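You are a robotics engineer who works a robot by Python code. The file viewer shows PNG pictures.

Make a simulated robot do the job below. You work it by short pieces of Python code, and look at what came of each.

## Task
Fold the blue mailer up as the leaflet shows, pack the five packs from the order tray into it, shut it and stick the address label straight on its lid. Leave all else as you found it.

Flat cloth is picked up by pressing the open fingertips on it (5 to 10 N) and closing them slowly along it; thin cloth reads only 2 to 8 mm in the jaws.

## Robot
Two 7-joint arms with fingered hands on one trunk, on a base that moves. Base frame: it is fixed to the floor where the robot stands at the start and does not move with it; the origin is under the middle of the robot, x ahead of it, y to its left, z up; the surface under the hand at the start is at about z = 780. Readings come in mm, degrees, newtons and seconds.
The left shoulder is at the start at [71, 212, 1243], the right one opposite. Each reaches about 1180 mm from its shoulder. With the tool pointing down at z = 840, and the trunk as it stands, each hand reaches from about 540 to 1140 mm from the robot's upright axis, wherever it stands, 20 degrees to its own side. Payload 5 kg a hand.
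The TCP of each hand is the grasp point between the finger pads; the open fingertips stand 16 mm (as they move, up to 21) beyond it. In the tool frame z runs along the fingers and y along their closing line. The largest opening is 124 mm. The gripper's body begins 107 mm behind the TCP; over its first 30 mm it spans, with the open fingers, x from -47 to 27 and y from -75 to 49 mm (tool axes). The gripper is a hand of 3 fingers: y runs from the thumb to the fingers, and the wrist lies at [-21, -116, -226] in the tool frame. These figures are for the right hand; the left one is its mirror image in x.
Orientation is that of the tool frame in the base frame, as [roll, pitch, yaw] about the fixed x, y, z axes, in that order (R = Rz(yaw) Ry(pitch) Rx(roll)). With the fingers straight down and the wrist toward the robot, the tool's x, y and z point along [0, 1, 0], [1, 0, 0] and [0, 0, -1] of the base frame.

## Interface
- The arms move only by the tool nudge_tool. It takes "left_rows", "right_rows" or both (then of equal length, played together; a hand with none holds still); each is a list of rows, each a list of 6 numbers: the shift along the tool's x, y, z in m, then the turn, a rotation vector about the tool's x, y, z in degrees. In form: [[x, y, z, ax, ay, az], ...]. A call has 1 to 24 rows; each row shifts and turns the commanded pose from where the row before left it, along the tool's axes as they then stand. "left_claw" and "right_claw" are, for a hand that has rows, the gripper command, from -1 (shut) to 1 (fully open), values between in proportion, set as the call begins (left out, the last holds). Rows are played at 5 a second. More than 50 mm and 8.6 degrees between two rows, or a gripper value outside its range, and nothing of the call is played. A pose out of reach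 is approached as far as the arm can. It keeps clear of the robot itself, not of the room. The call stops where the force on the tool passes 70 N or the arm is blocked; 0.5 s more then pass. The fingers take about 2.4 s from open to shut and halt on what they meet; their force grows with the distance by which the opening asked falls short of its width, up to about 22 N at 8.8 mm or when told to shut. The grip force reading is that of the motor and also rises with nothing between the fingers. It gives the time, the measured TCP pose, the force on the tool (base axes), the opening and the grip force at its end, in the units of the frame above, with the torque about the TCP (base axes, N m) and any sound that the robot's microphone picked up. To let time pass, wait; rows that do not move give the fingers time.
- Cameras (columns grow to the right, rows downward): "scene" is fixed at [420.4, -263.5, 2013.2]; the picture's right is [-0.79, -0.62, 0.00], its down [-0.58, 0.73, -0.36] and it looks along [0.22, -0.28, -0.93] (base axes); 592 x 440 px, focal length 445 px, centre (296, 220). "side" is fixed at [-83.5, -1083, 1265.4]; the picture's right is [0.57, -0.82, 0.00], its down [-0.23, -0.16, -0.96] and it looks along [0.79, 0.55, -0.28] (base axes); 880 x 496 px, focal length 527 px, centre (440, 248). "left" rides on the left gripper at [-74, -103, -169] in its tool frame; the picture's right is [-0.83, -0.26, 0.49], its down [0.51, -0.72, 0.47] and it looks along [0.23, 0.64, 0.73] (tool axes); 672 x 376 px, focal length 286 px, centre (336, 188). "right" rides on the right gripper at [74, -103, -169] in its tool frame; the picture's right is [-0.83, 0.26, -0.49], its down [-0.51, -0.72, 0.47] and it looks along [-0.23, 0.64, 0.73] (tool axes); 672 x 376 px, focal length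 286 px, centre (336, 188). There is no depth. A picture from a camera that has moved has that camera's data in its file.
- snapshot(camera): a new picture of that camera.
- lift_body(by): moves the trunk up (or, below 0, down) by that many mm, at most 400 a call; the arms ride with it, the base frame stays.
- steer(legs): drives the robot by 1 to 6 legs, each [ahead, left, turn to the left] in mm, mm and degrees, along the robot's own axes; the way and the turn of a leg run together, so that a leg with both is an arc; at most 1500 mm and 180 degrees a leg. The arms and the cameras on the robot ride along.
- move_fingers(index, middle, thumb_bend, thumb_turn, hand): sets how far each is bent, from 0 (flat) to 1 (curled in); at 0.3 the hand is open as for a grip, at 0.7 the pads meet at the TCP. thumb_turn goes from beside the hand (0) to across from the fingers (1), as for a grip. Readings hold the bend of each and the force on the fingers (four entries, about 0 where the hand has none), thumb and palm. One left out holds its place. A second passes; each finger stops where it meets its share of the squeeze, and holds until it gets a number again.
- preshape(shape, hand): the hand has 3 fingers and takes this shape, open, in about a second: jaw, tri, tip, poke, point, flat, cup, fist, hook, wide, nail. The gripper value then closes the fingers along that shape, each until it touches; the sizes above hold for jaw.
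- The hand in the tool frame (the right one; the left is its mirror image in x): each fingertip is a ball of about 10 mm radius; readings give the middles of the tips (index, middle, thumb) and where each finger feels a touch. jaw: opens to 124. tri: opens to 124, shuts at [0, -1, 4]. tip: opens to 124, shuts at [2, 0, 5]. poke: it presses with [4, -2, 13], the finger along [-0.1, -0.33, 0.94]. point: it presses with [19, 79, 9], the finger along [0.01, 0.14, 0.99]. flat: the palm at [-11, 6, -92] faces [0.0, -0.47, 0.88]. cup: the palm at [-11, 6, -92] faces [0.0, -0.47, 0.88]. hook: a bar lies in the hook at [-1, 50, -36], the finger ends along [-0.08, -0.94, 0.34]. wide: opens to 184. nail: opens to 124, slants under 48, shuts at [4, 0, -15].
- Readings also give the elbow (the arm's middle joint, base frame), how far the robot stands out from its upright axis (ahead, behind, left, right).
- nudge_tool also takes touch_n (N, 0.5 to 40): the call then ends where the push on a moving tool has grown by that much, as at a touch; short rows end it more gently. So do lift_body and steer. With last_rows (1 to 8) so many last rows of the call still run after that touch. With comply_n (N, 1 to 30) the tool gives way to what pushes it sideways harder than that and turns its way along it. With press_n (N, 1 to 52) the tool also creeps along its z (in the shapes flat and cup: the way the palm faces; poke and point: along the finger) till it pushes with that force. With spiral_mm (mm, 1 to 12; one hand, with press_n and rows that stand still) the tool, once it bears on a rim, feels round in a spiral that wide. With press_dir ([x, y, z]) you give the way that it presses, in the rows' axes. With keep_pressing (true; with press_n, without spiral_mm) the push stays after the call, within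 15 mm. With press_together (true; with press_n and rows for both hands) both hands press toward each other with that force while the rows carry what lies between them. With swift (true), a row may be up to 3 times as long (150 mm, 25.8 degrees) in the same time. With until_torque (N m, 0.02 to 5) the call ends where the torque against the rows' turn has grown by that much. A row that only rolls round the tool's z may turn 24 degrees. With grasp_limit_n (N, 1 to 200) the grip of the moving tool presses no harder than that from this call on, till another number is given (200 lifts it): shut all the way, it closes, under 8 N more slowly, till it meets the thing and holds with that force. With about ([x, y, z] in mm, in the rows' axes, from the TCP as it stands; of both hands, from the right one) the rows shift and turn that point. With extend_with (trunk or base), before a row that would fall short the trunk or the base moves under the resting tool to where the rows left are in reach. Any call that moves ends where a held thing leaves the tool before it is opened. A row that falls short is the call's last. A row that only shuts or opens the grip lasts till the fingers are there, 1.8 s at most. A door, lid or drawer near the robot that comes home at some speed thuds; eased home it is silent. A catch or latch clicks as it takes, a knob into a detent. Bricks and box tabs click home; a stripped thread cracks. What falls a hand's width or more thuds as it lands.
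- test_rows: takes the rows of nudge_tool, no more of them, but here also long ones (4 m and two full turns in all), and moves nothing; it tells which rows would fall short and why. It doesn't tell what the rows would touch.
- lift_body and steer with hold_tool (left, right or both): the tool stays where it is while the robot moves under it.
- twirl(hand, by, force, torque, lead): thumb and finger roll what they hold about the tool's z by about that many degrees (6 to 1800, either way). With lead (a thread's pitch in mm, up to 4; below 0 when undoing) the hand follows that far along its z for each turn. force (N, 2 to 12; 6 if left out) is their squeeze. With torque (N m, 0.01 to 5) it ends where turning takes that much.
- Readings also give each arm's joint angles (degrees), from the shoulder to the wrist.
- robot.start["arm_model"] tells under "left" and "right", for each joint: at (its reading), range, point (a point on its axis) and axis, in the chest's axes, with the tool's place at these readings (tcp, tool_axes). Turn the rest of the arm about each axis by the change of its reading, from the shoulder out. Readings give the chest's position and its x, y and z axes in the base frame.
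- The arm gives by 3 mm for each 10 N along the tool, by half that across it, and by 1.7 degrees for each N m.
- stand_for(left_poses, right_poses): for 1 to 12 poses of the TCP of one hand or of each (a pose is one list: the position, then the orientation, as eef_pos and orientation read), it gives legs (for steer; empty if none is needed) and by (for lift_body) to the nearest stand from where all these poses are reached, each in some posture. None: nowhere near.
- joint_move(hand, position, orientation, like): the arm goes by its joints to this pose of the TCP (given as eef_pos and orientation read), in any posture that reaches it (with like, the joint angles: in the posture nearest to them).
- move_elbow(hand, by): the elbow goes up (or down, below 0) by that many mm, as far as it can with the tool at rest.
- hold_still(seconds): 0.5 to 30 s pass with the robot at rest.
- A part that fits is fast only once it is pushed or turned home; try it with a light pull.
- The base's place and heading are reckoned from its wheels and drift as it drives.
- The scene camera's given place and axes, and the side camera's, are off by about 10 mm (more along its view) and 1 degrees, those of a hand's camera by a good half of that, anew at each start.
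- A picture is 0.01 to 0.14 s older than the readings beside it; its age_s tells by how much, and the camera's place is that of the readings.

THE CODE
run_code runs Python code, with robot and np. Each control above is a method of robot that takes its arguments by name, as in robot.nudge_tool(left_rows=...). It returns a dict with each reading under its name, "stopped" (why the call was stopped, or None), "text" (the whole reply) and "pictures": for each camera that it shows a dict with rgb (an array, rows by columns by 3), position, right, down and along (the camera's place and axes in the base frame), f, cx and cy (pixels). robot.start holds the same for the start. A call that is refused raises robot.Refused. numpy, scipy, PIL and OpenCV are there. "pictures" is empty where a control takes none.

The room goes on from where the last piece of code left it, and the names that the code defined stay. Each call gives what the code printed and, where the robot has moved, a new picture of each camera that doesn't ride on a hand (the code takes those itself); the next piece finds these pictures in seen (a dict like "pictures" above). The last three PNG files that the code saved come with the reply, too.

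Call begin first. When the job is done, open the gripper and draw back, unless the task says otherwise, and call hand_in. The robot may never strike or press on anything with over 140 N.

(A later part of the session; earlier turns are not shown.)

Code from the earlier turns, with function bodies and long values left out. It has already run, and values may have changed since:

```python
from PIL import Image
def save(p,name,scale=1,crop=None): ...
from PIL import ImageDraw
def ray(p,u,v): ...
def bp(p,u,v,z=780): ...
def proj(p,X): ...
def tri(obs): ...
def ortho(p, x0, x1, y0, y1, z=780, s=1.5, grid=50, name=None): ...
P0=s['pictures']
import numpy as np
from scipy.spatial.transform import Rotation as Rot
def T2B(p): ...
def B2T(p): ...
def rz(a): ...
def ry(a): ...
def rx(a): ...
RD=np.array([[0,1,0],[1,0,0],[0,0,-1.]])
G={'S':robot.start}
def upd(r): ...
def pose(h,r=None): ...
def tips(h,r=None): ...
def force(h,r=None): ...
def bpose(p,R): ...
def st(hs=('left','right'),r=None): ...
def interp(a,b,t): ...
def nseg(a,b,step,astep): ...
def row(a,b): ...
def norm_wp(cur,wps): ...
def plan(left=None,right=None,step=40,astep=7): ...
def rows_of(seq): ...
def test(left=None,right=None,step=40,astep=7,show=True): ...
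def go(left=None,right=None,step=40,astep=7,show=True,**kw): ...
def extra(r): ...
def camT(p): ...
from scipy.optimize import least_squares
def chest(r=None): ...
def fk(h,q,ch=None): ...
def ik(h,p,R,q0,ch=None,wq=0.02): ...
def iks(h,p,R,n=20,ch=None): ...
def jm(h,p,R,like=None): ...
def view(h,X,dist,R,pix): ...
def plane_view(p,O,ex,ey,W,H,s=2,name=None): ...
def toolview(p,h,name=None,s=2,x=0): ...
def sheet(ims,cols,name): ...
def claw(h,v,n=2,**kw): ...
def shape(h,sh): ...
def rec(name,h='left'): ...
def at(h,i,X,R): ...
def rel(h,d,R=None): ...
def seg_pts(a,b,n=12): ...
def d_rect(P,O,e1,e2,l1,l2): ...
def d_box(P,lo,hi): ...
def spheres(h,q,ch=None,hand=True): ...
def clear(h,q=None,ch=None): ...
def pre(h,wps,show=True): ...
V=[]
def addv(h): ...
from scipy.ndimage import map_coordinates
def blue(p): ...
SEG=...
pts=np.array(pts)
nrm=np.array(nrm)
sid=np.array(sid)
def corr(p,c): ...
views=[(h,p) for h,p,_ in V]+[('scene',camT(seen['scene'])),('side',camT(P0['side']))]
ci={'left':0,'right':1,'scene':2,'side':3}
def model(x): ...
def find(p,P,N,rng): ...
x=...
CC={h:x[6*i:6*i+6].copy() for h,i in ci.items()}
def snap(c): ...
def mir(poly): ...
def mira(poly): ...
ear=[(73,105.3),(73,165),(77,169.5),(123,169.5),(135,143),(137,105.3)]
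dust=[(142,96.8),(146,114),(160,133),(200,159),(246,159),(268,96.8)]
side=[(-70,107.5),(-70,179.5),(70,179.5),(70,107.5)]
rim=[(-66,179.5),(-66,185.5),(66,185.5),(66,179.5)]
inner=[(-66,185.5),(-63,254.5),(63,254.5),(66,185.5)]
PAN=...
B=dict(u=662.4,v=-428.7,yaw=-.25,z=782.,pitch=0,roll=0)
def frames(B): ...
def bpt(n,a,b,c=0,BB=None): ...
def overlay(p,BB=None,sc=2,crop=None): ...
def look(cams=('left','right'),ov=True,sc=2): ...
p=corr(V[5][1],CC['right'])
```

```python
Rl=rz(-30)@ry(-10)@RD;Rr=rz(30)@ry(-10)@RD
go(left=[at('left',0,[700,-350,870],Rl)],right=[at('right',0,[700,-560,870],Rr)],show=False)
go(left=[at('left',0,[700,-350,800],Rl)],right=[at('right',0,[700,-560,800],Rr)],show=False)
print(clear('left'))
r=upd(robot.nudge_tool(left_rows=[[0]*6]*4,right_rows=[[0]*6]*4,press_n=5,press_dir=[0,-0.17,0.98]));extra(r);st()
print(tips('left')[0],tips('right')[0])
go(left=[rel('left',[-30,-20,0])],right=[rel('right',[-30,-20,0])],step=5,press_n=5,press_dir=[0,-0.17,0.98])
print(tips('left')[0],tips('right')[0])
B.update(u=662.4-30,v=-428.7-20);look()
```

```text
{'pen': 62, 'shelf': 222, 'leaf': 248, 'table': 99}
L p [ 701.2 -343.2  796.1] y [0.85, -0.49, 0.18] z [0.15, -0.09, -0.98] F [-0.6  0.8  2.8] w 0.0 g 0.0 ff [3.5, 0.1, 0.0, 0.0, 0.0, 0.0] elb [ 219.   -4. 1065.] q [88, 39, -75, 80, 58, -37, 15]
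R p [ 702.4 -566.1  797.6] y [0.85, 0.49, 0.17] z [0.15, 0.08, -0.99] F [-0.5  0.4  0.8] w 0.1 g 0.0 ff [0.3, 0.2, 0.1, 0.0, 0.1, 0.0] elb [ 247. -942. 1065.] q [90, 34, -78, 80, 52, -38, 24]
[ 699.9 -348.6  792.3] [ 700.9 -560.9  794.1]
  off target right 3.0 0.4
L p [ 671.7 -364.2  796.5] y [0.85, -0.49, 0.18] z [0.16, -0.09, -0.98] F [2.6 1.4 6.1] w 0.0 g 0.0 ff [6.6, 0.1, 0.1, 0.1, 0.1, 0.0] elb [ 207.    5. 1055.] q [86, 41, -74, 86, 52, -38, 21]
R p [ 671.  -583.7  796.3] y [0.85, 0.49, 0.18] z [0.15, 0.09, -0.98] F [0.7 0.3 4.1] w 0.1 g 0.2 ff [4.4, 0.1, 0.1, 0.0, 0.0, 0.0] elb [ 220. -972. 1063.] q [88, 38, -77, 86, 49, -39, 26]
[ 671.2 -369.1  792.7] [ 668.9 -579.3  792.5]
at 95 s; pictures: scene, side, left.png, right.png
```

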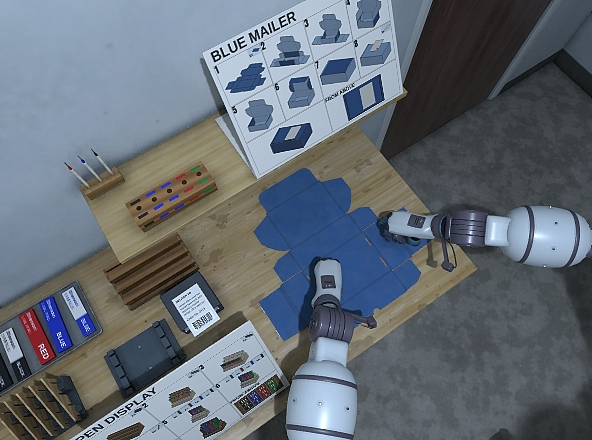

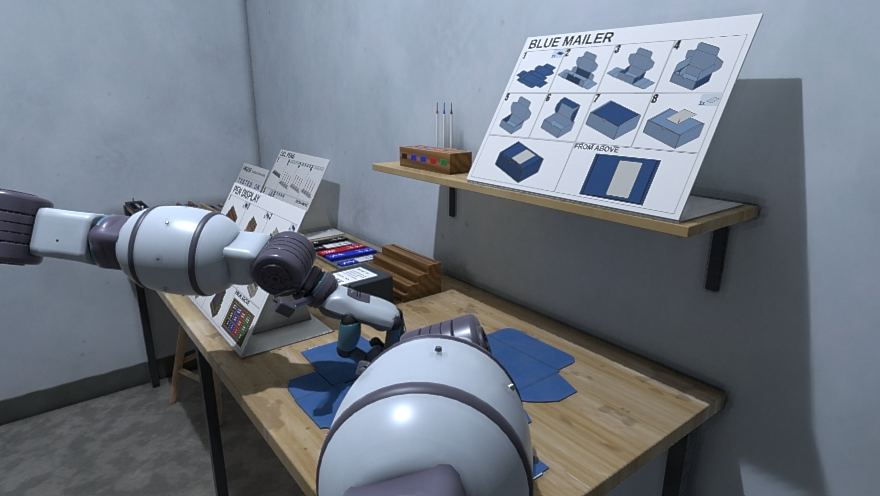

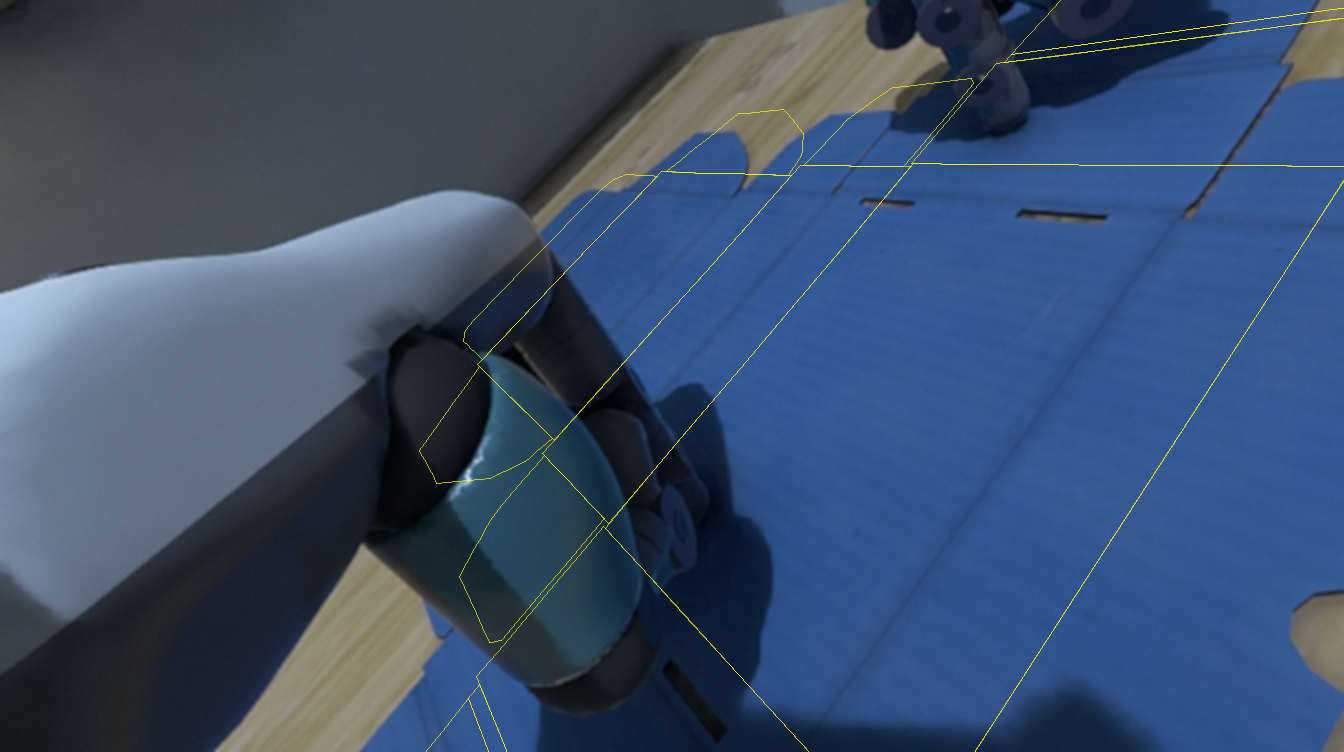

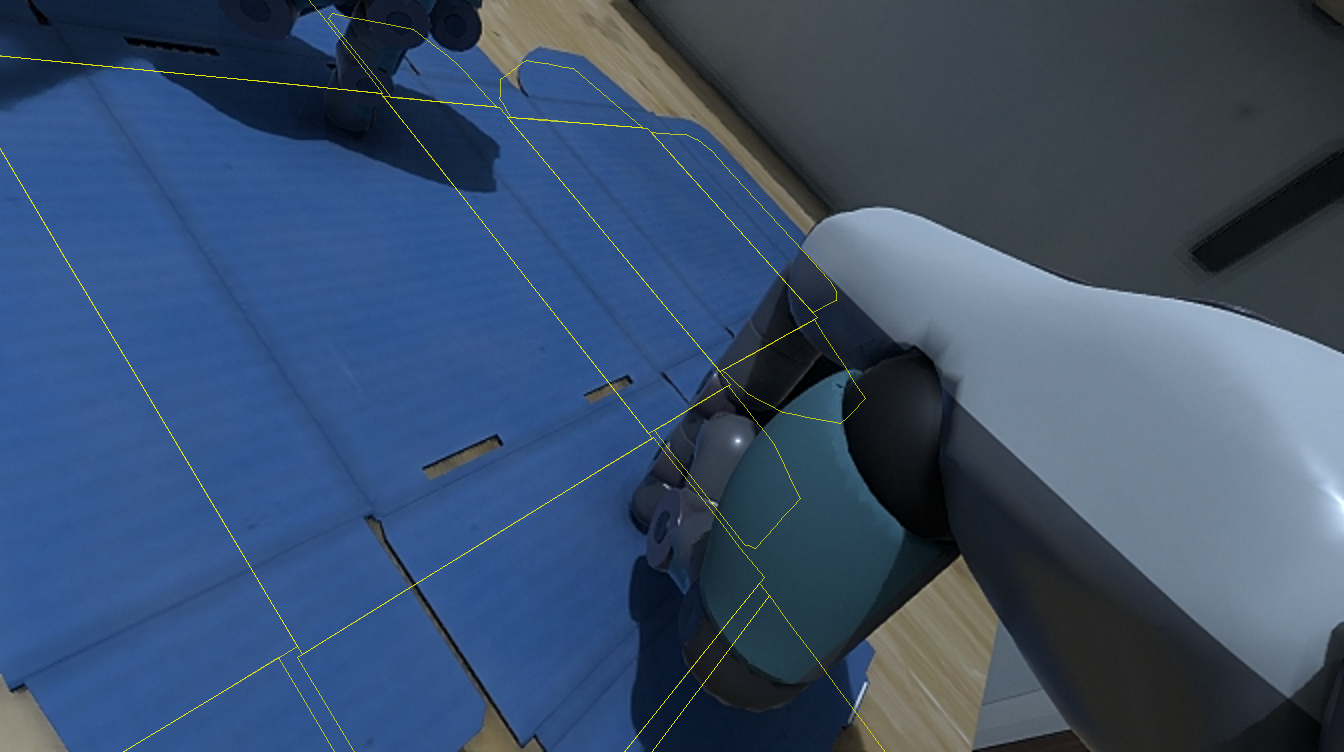

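```python
B.update(u=662.4,v=-428.7)
go(left=[rel('left',[0,0,50])],right=[rel('right',[0,0,50])],show=False)
shape('left','jaw');shape('right','jaw')
Rl=rz(-30)@ry(-1)@RD;Rr=rz(30)@ry(-1)@RD
go(left=[([675,-370,850],Rl)],right=[([675,-560,850],Rr)],show=False)
go(left=[([675,-370,803],Rl)],right=[([675,-560,803],Rr)],show=False)
print(clear('left'))
r=upd(robot.nudge_tool(left_rows=[[0]*6]*8,right_rows=[[0]*6]*8,press_n=6));extra(r);st()
print(tips('left'),tips('right'))
go(left=[rel('left',[-30,-20,0])],right=[rel('right',[-30,-20,0])],step=4,press_n=6)
B.update(u=662.4-30,v=-428.7-20);look(('right',))
```

```text
off target left 4.5 0.3
  off target right 4.9 0.3
{'pen': 99, 'shelf': 232, 'leaf': 256, 'table': 97}
L p [ 675.9 -369.2  796.8] y [0.87, -0.5, 0.03] z [0.02, -0.01, -1.0] F [-0.3  1.8  5.9] w 117.1 g 0.0 ff [0.1, 4.6, 0.0, 0.0, 1.4, 0.0] elb [ 232.  -21. 1069.] q [90, 37, -75, 81, 59, -48, 16]
R p [ 675.4 -560.   796.6] y [0.87, 0.5, 0.02] z [0.02, 0.01, -1.0] F [-1.3 -1.1  6.2] w 116.3 g 0.0 ff [0.0, 4.8, 0.0, 0.0, 0.9, 0.0] elb [ 258. -936. 1074.] q [92, 33, -78, 80, 56, -48, 23]
[[ 730.6 -409.7  793.9]
 [ 746.3 -391.4  793.8]
 [ 612.2 -333.   793.1]] [[ 728.8 -520.5  793.5]
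 [ 745.7 -536.6  793.2]
 [ 612.9 -596.7  792.9]]
L p [ 647.5 -390.6  796.9] y [0.87, -0.5, 0.02] z [0.02, -0.01, -1.0] F [1.5 1.1 5.6] w 111.0 g 0.0 ff [0.0, 2.4, 0.1, 0.0, 3.5, 0.0] elb [ 224.  -19. 1064.] q [88, 38, -75, 86, 55, -50, 22]
R p [ 646.5 -579.1  798. ] y [0.86, 0.5, 0.02] z [0.02, 0.01, -1.0] F [1.9 1.9 5.4] w 112.1 g 0.1 ff [0.0, 3.4, 0.0, 0.1, 1.5, 0.1] elb [ 237. -960. 1070.] q [90, 37, -78, 86, 54, -49, 24]
at 105 s; pictures: scene, side, right.png
```

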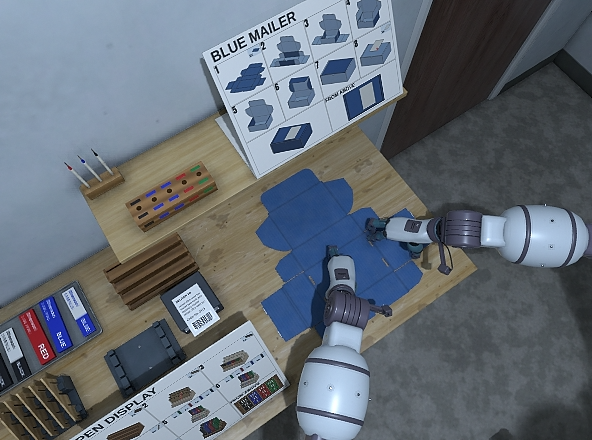

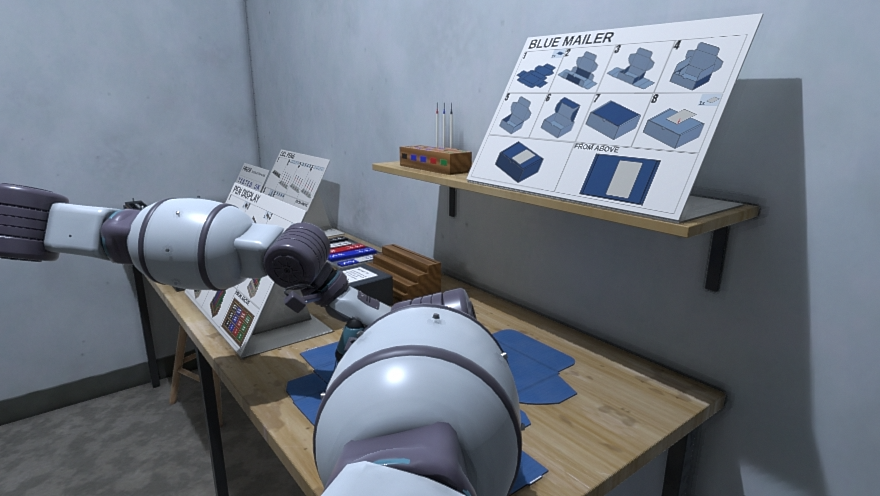

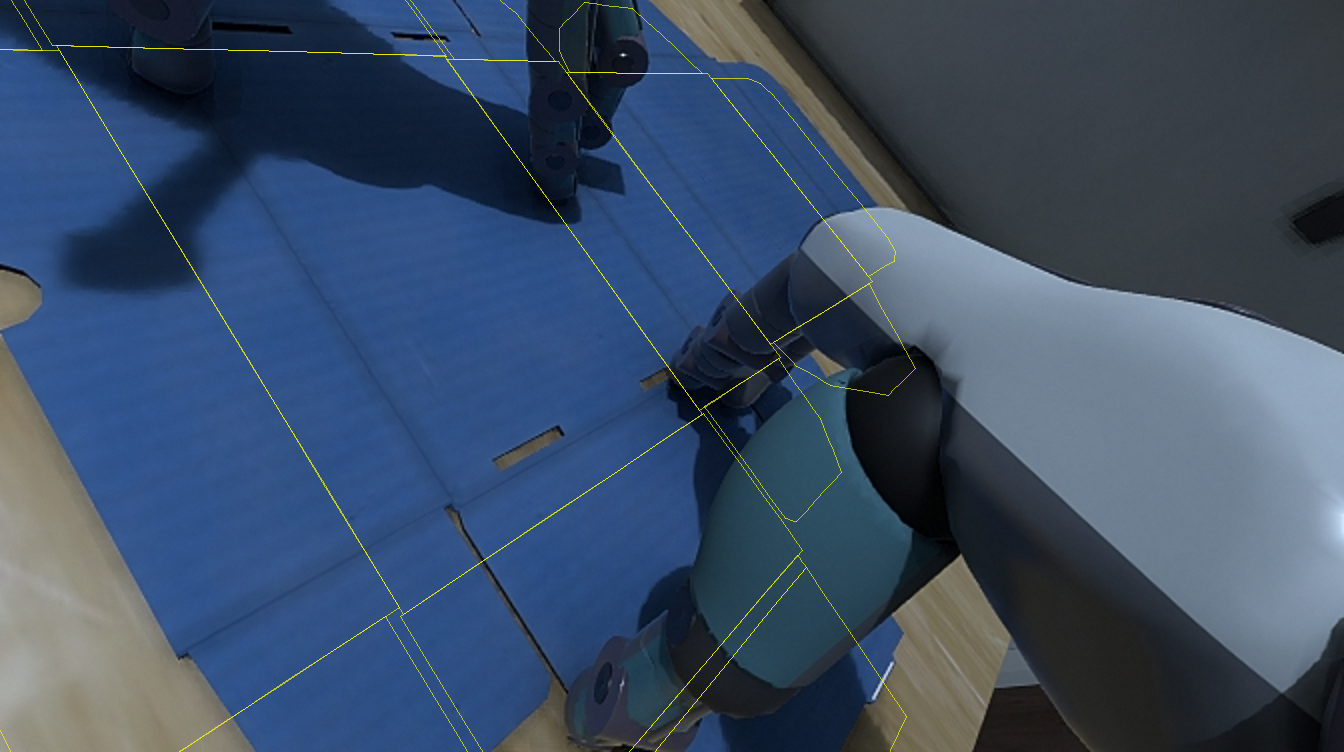

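```python
go(left=[rel('left',[0,0,50])],right=[rel('right',[0,0,50])],show=False)
shape('left','wide');shape('right','wide');print(G['S']['left_fingertips'],G['S']['right_fingertips'])
Rl=rz(-20)@ry(-1)@RD;Rr=rz(20)@ry(-1)@RD
go(left=[([720,-380,830],Rl)],right=[([720,-550,830],Rr)],show=False)
print(tips('left'),tips('right'),clear('left'),clear('right'))
```

```text
off target left 4.0 0.4
  off target right 6.6 0.5
[[-8.1, 100.8, -19.5], [15.9, 102.1, -18.2], [1.0, -102.6, -18.8]] [[8.3, 101.0, -16.7], [-16.5, 97.8, -15.1], [-0.5, -102.6, -18.3]]
[[ 810.7 -422.8  851.4]
 [ 820.3 -400.7  850.1]
 [ 623.  -344.   846.8]] [[ 811.7 -507.5  853.5]
 [ 819.1 -530.7  852.5]
 [ 621.9 -585.3  851. ]] {'pen': 100, 'shelf': 182, 'leaf': 208, 'table': 125} {'pen': 360, 'shelf': 180, 'leaf': 205, 'table': 127}
at 111 s; pictures: scene, side
```

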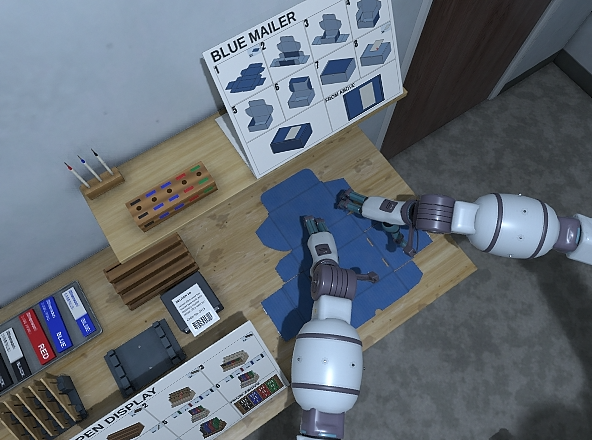

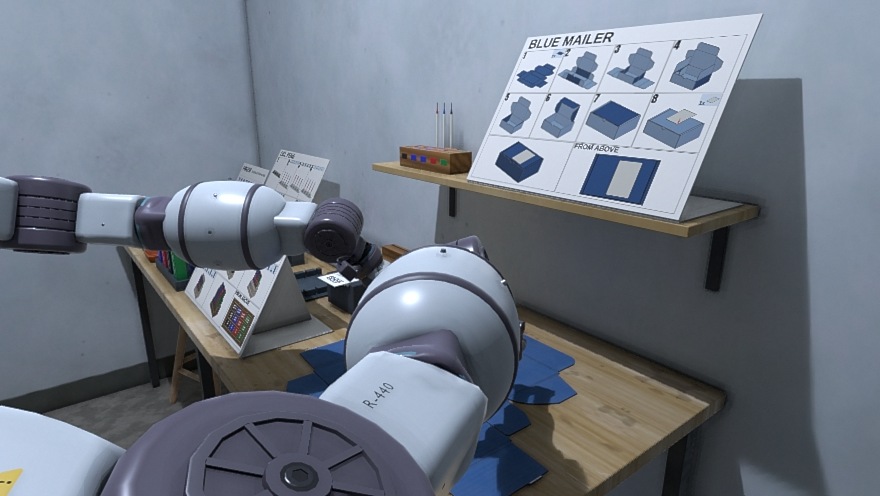

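```python
def gof(left=None,right=None,tol=1.2,**kw):
    show=kw.pop('show',True)
    W={h:norm_wp(pose(h),w)[-1] for h,w in (('left',left),('right',right)) if w is not None}
    r=go0(left,right,show=False,**kw)
    for k in range(2):
        if r['stopped']: break
        bad={h:[w] for h,w in W.items() if np.linalg.norm(pose(h)[0]-w[0])>tol}
        if not bad: break
        r=go0(**bad,show=False)
    if show: st(list(W))
    return r
import io,contextlib
def go0(*a,**k):
    f=io.StringIO()
    with contextlib.redirect_stdout(f): r=go(*a,**k)
    for l in f.getvalue().split('\n'):
        if l.strip() and ('off target' not in l or float(l.split()[-2])>8 or float(l.split()[-1])>3): print(l)
    return r
gof(left=[([720,-380,780],Rl)],right=[([720,-545,782],Rr)],show=False)
r=upd(robot.nudge_tool(left_rows=[[0]*6]*8,right_rows=[[0]*6]*8,press_n=5));extra(r);st()
print(tips('left'),tips('right'))
go(left=[rel('left',[-30,-20,0])],right=[rel('right',[-30,-20,0])],step=4,press_n=5)
B.update(u=662.4-36,v=-428.7-24);look(('right',))
```

```text
L p [ 718.6 -380.7  773.7] y [0.94, -0.35, 0.01] z [0.01, -0.0, -1.0] F [ 1.5 -0.1  3.7] w 183.8 g 0.1 ff [0.0, 0.7, 0.1, 0.0, 3.4, 0.0] elb [ 257.  -70. 1054.] q [89, 30, -74, 72, 52, -49, 25]
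R p [ 720.9 -544.7  773.8] y [0.94, 0.34, 0.01] z [0.01, 0.0, -1.0] F [0.1 0.2 6.3] w 184.0 g 0.0 ff [0.0, 1.8, 0.1, 0.1, 3.5, 0.2] elb [ 275. -883. 1057.] q [91, 26, -77, 71, 50, -50, 31]
[[ 810.  -423.4  794.6]
 [ 819.6 -402.   793.7]
 [ 622.  -344.7  792.6]] [[ 812.9 -502.2  794. ]
 [ 821.4 -524.5  794.2]
 [ 622.5 -580.5  792.8]]
L p [ 689.7 -399.6  774.2] y [0.94, -0.35, 0.01] z [0.01, -0.0, -1.0] F [ 1.5 -0.3  4.8] w 183.8 g 0.0 ff [0.1, 1.3, 0.0, 0.0, 4.0, 0.1] elb [ 247.  -59. 1050.] q [88, 32, -74, 78, 48, -51, 30]
R p [ 690.6 -564.9  772.6] y [0.94, 0.34, 0.01] z [0.01, 0.0, -1.0] F [0.4 2.1 4.5] w 183.9 g 0.2 ff [0.1, 1.9, 0.1, 0.1, 3.1, 0.1] elb [ 260. -914. 1059.] q [90, 30, -77, 78, 47, -51, 34]
at 118 s; pictures: scene, side, right.png
```

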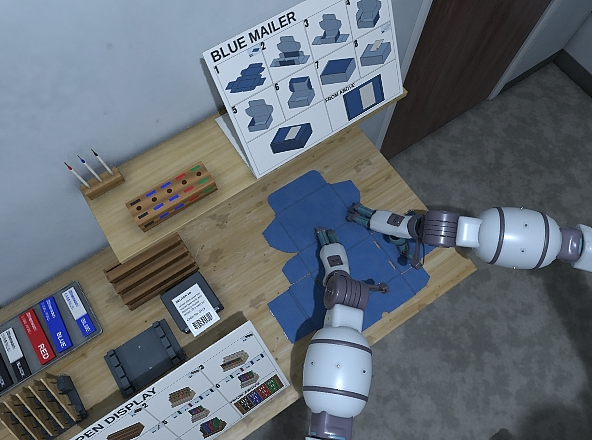

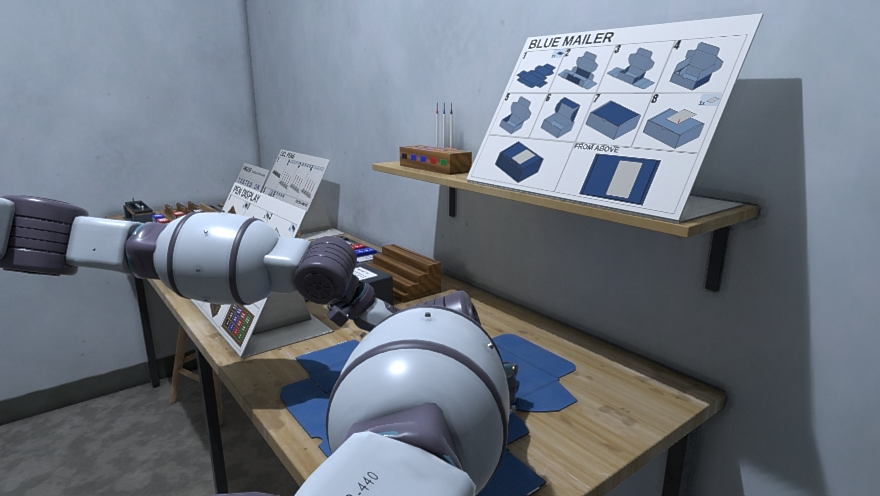

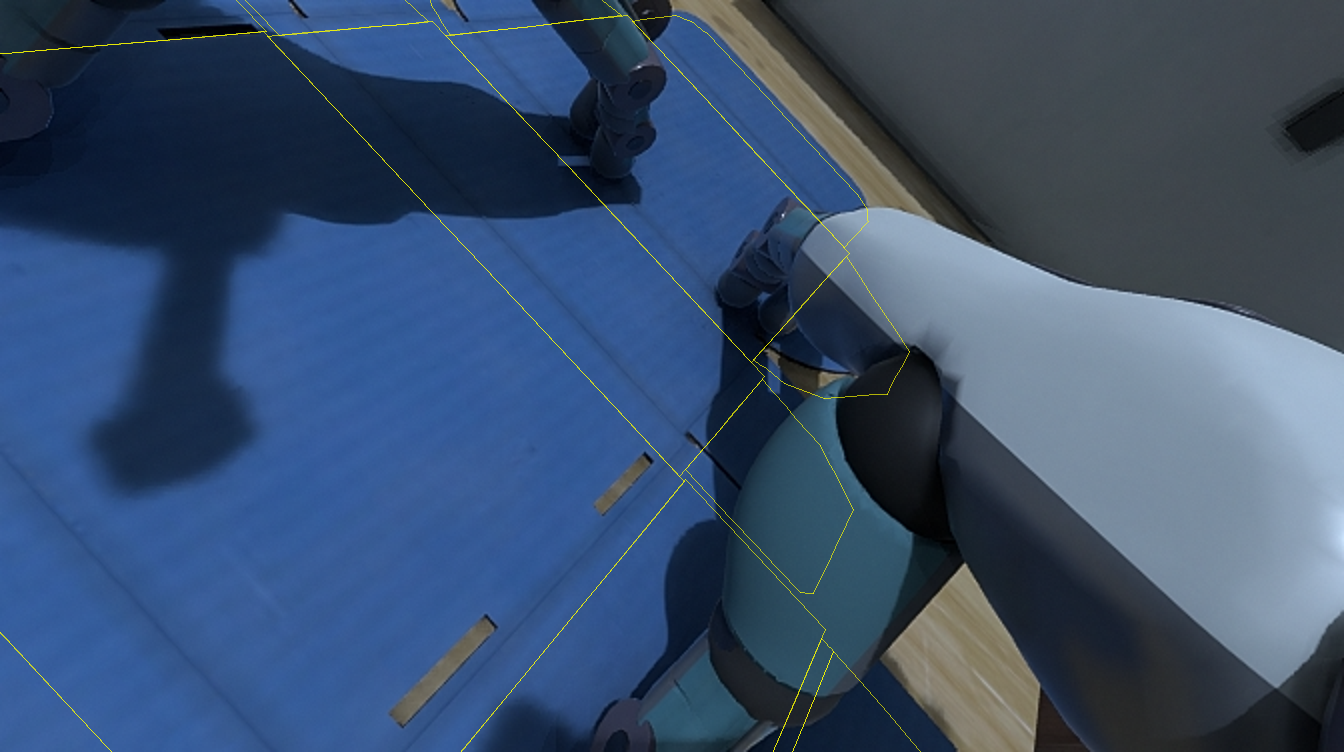

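```python
go(left=[rel('left',[-85,-55,0])],right=[rel('right',[-85,-55,0])],step=6,press_n=5)
go(left=[rel('left',[0,0,50])],right=[rel('right',[0,0,50])],show=False)
go(left=[([560,-330,950],rz(-25)@ry(-5)@RD)],right=[([560,-720,950],rz(35)@ry(-5)@RD)],show=False)
def outline(B,names=None,n=6):
    F=frames(B);P=[];N=[]
    for nm in (names or PAN):
        R,t=F[nm];poly=np.array(PAN[nm][3],float);c=poly.mean(0)
        for i in range(len(poly)):
            a,b=poly[i],poly[(i+1)%len(poly)];L=np.linalg.norm(b-a)
            if L<25: continue
            d=(b-a)/L;nn=np.array([d[1],-d[0]]);nn*=np.sign(nn@(a-c))
            for s_ in np.linspace(6,L-6,max(2,int(L/10))):
                P.append(R@np.r_[a+d*s_,0]+t);N.append(R@np.r_[nn,0])
    return np.array(P),np.array(N)
def fit(ps,keys=('u','v','yaw'),names=None,rngs=(20,14,9,7,6),BB=None,verbose=True):
    BB=dict(BB or B)
    for p in ps: blue(p)
    for rng in rngs:
        P,N=outline(BB,names);obs=[find(p,P,N,rng) for p in ps]
        x0=np.array([BB.get(k,0.) for k in keys],float)
        def res(x):
            P,N=outline({**BB,**dict(zip(keys,x))},names);r=[]
            for p,o in zip(ps,obs):
                if not o: continue
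                I=[i for i,_ in o];uv=np.array([u for _,u in o]);a=proj(p,P[I]);nn=proj(p,P[I]+N0[I])-a
                tt=proj(p,P[I]+T0[I])-a;tt/=np.linalg.norm(tt,axis=1)[:,None];d=uv-a;r.append(d[:,0]*tt[:,1]-d[:,1]*tt[:,0])
            return np.r_[np.concatenate(r),(x-x0)*.02]
        N0=N;T0=np.array([P[i+1]-P[i] if i+1<len(P) and np.allclose(N[i+1],N[i]) and np.linalg.norm(P[i+1]-P[i])<30 else P[i]-P[i-1] for i in range(len(P))]);T0/=np.linalg.norm(T0,axis=1)[:,None]
        s_=least_squares(res,x0,loss='soft_l1');BB.update(zip(keys,map(float,s_.x)))
    if verbose: print('fit',{k:round(BB[k],1) for k in keys},[len(o) for o in obs],np.median(np.abs(s_.fun)).round(2))
    return BB
B.update(u=662.4-112,v=-428.7-72)
ps=[snap(c) for c in ('left','right','scene')]
B=fit(ps);look()
```

```text
L p [ 604.1 -454.9  773.7] y [0.94, -0.35, 0.01] z [0.01, -0.01, -1.0] F [0.7 1.1 5.5] w 183.7 g 0.2 ff [0.0, 1.2, 0.1, 0.0, 4.0, 0.1] elb [ 228.  -49. 1024.] q [84, 33, -73, 93, 38, -59, 42]
R p [ 604.4 -620.5  773.2] y [0.94, 0.33, 0.01] z [0.01, 0.0, -1.0] F [1.7 2.1 4. ] w 184.0 g 0.1 ff [0.1, 3.2, 0.0, 0.0, 3.7, 0.0] elb [ 200. -995. 1051.] q [85, 42, -75, 94, 43, -54, 40]
  off target left 3.6 0.5
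  off target right 3.1 0.5
fit {'u': 575.0, 'v': -488.5, 'yaw': -3.5} [36, 103, 94] 0.18
at 126 s; pictures: scene, side, left.png, right.png
```

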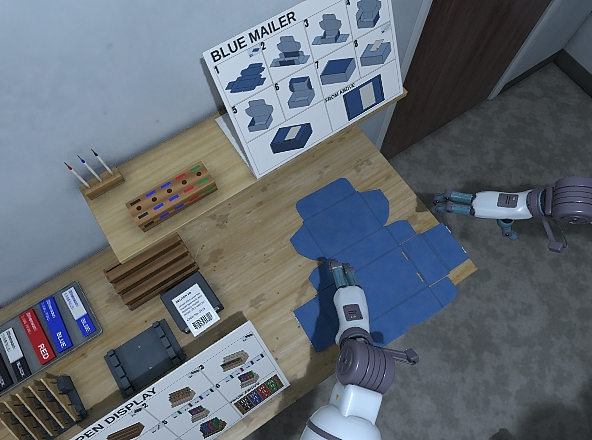

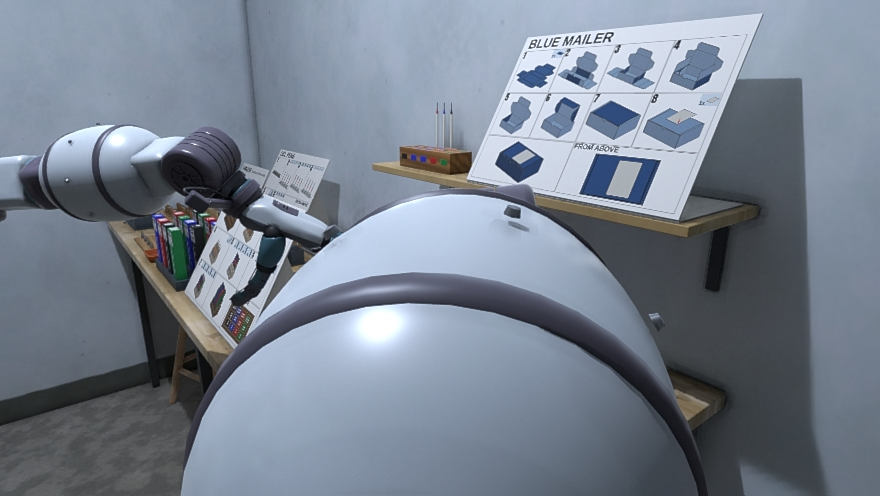

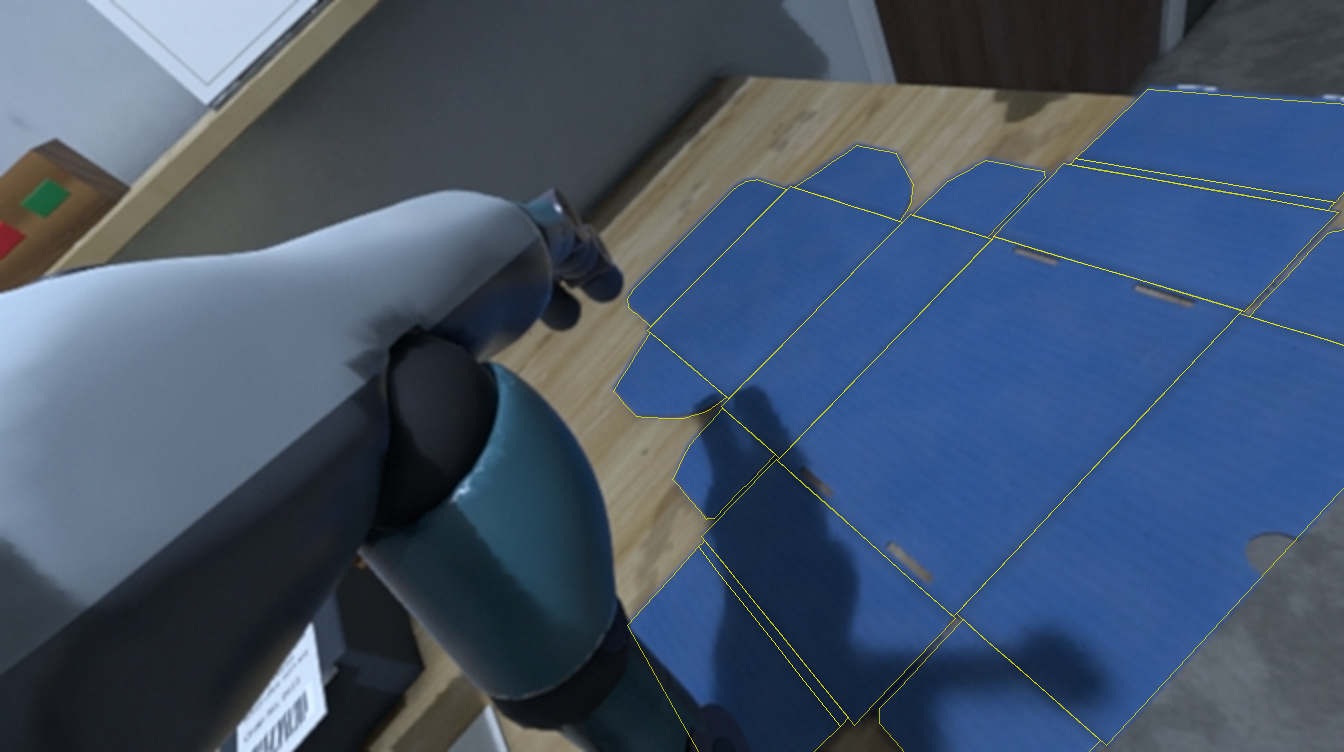

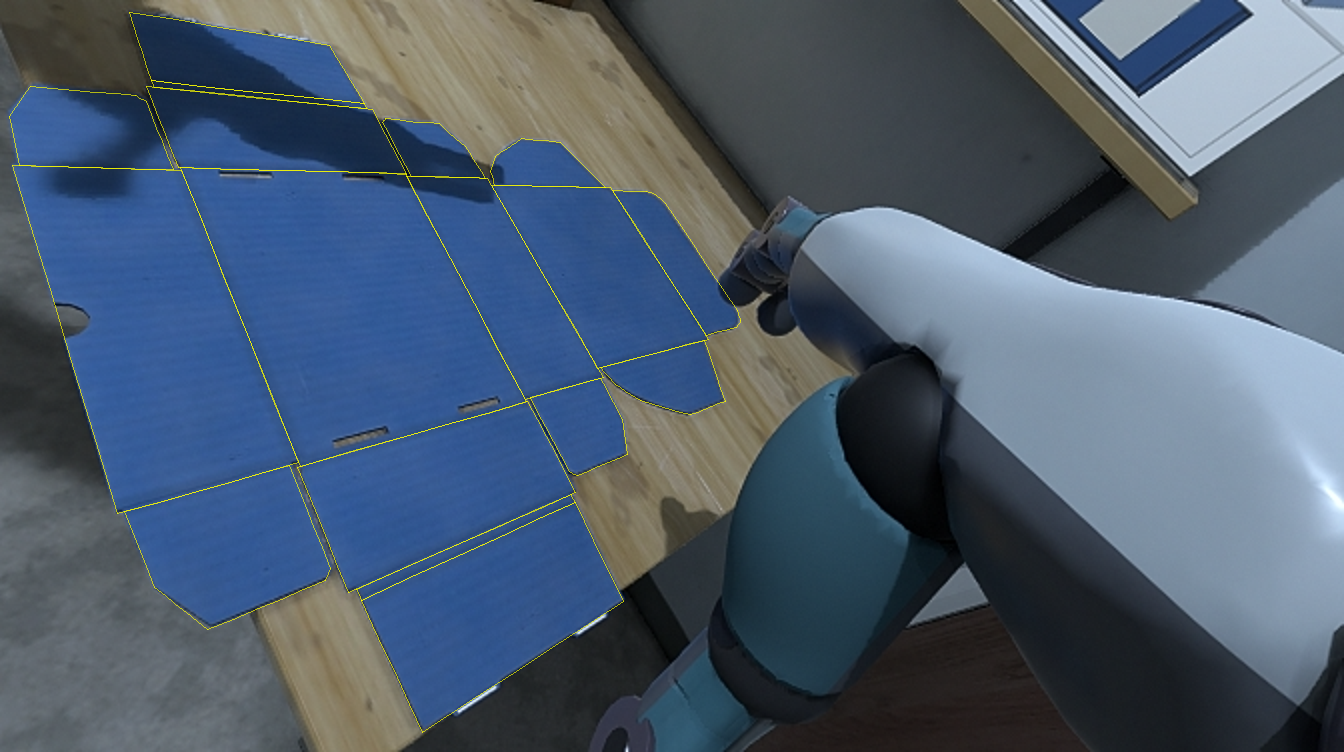

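```python
shape('left','jaw');shape('right','flat');print(G['S']['right_fingertips'],G['S']['right_bend'])
Rl=rz(-75+B['yaw'])@ry(-1)@RD
c=bpt('base',22,5)
pre('left',[(c+[0,0,80],Rl),(c+[0,0,15],Rl)])
gof(left=[(c+[0,0,80],Rl),(c+[0,0,22],Rl)],show=False)
print(clear('left'))
r=upd(robot.nudge_tool(left_rows=[[0]*6]*8,press_n=10,keep_pressing=True));extra(r);st('left');print(tips('left'))
look(('left','right'))
```

```text
[[15.4, 117.2, -28.8], [-15.0, 128.9, -22.5], [67.1, 60.8, -57.1]] [0.01, 0.01, 0.33, 0.12]
pre left {'pen': 118, 'shelf': 225, 'leaf': 234, 'table': 91} ikerr 0.0 q [ 88.  29. -69.  77.  88. -59. -41.]
{'pen': 120, 'shelf': 231, 'leaf': 245, 'table': 98}
L p [ 596.6 -483.9  795.7] y [0.2, -0.98, 0.03] z [0.02, -0.03, -1.0] F [-1.   2.8 10. ] w 122.1 g 0.1 ff [0.0, 8.0, 0.0, 0.1, 2.1, 0.0] elb [ 257.  -75. 1048.] q [88, 29, -71, 78, 89, -57, -42]
[[ 602.8 -555.1  793.6]
 [ 625.7 -550.7  792.8]
 [ 582.  -413.3  791.2]]
at 134 s; pictures: scene, side, left.png, right.png
```

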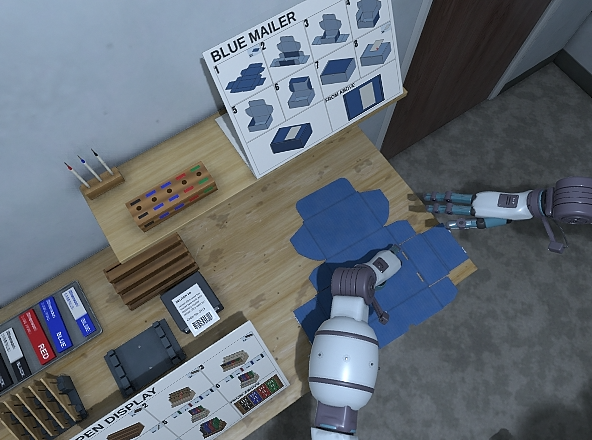

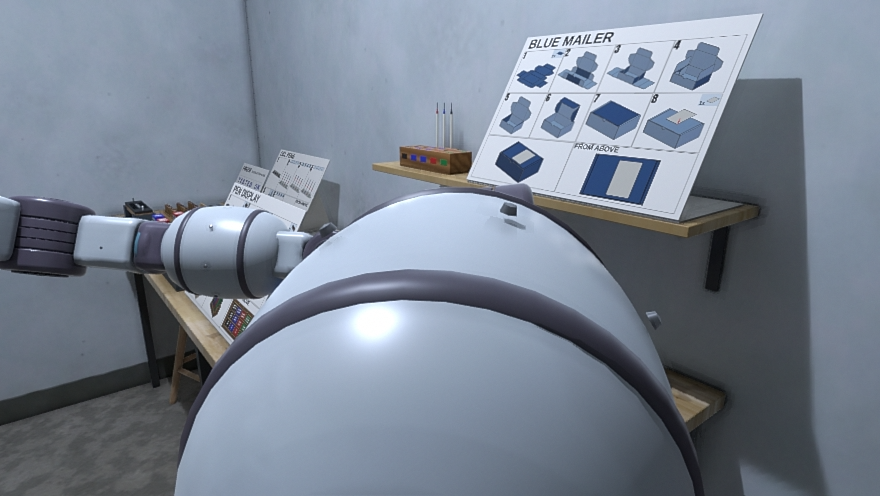

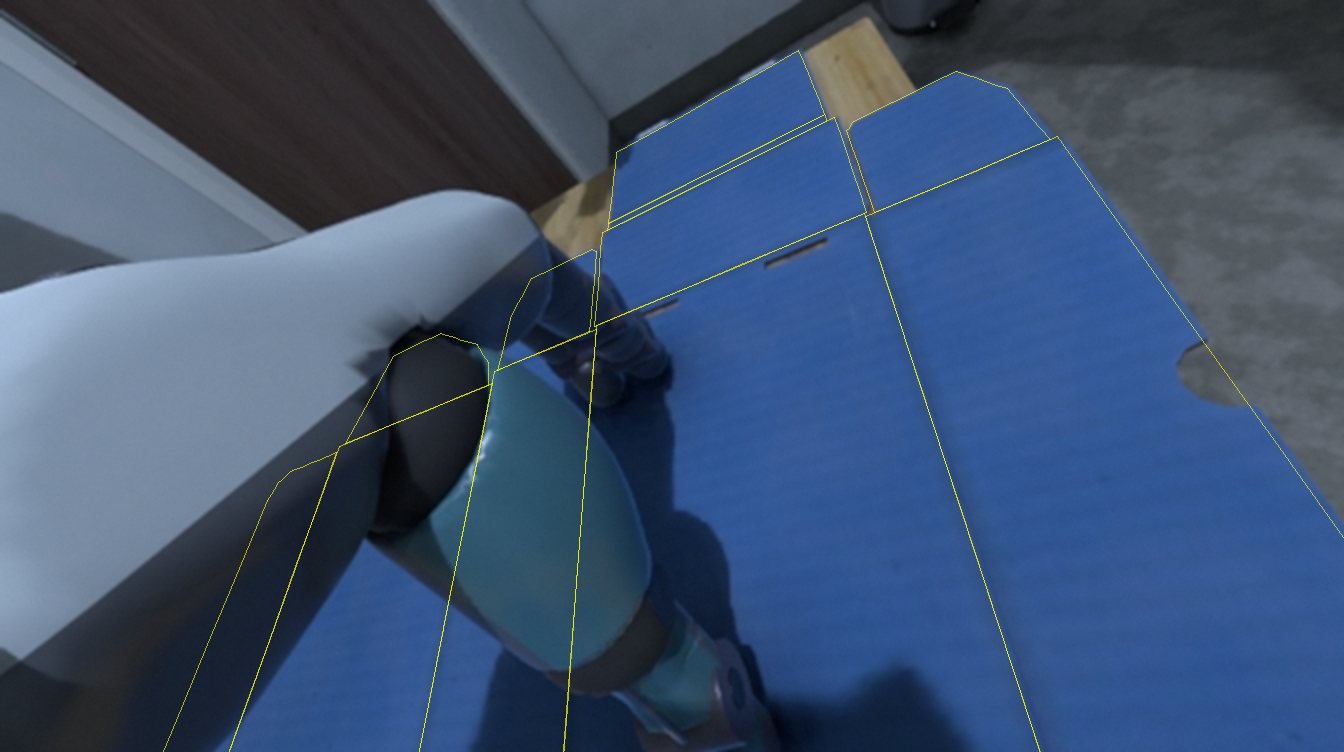

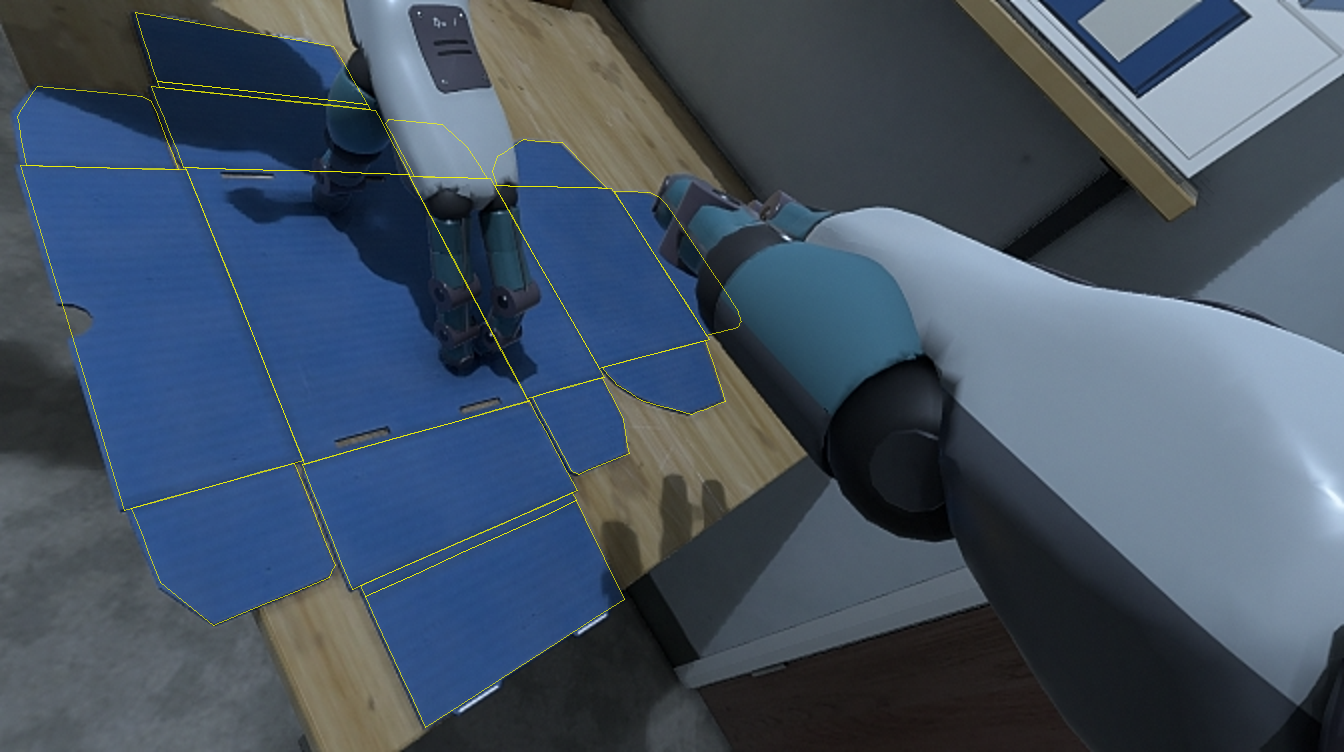

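```python
def arcpt(name,th,r,s,off=12,BB=None):
    # centre of a fingertip ball pushing on the outer face of panel 'name' folded by th; r from the crease, s along the crease
    BB=dict(BB or B);BB[name]=th
    par,hp,o,_=PAN[name]
    a=hp[0]+o[0]*r+(s if o[0]==0 else 0);b=hp[1]+o[1]*r+(s if o[1]==0 else 0)
    return bpt(name,a,b,-off,BB)
Rr=rz(20+B['yaw'])@ry(-25)@RD
X0=arcpt('front',0,58,-60,28);print(X0)
w=[at('right',1,[520,-720,900],rz(30)@ry(-15)@RD),at('right',1,X0+[-35,-40,90],Rr),at('right',1,X0+[-35,0,0],Rr)]
pre('right',w);test(right=w+[at('right',1,X0,Rr)]);
```

```text
[ 444.6 -540.7  754. ]
pre right {'pen': 470, 'shelf': 332, 'leaf': 345, 'table': 145} ikerr 0.0 q [ 39.  48. -69. 126. -32. -56.  78.]
every row is in reach
right fingertips at the last pose, as now bent (base frame): [[252.0, -618.0, 754.0], [266.0, -649.0, 754.0], [197.0, -582.0, 758.0]]
at 134 s; pictures: scene, side
```

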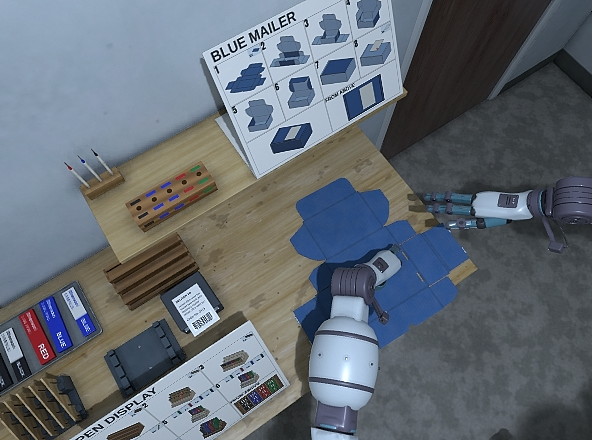

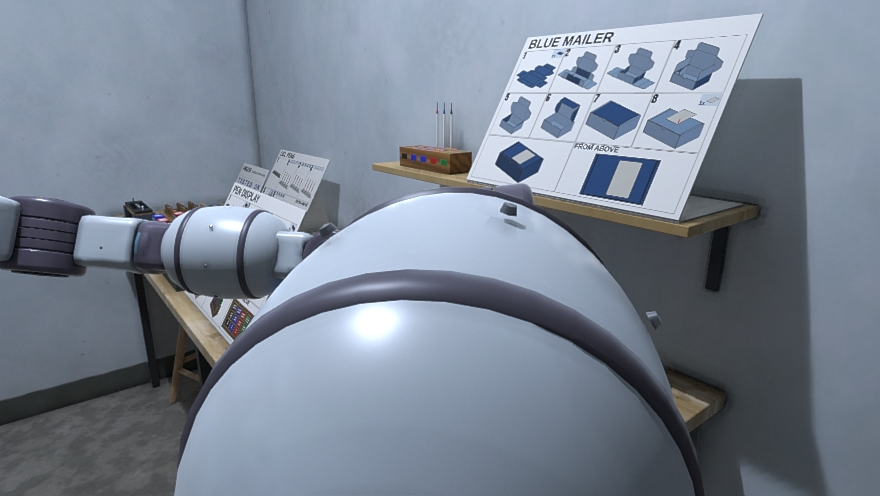

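```python
gof(right=w);print(tips('right'))
go(right=[at('right',1,X0,Rr)],step=8,touch_n=4);print(tips('right'))
for th in (0,10,20,30):
    go(right=[at('right',1,arcpt('front',th,58,-60),Rr)],step=5,show=False)
    r=upd(robot.hold_still(seconds=0.5));print(th,force('right'),r['right_finger forces'],force('left'),tips('right')[1])
B['front']=30;look()
```

```text
R p [ 301.7 -557.   677.7] y [0.87, 0.26, 0.42] z [0.4, 0.12, -0.91] F [-0.1 -0.1  0.7] w 119.0 g 0.0 ff [0.0, 0.1, 0.0, 0.0, 0.0, 0.0] elb [  -37. -1042.   916.] q [41, 49, -70, 126, -32, -56, 79]
[[ 387.9 -514.7  754.9]
 [ 410.5 -540.6  754.8]
 [ 324.1 -497.3  760. ]]
R p [ 336.4 -556.8  676.6] y [0.87, 0.26, 0.42] z [0.4, 0.12, -0.91] F [0.8 0.4 0.7] w 119.0 g 0.1 ff [0.0, 0.1, 0.1, 0.0, 0.1, 0.1] elb [  -16. -1039.   915.] q [44, 48, -69, 123, -29, -54, 78]
[[ 422.4 -514.5  754. ]
 [ 445.  -540.4  753.9]
 [ 358.7 -497.1  759. ]]
0 [-0.4 -0.4 -2. ] [0.1, 1.4, 0.0, 0.0, 0.1, 0.0] [-1.5  2.2 10.4] [ 443.6 -540.3  769.3]
10 [-0.6 -0.6 -1. ] [0.0, 2.0, 0.0, 0.0, 0.0, 0.0] [-1.   2.  10.2] [ 442.7 -542.   778.7]
20 [-1.4 -0.4 -2.6] [0.0, 3.1, 0.0, 0.1, 0.0, 0.0] [-0.6  0.1 10.2] [ 445.5 -541.1  791.9]
30 [-1.3 -0.2 -3.3] [0.1, 3.4, 0.0, 0.1, 0.1, 0.0] [ 1.2 -0.7 11.2] [ 446.3 -541.3  800.3]
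at 149 s; pictures: scene, side, left.png, right.png
```

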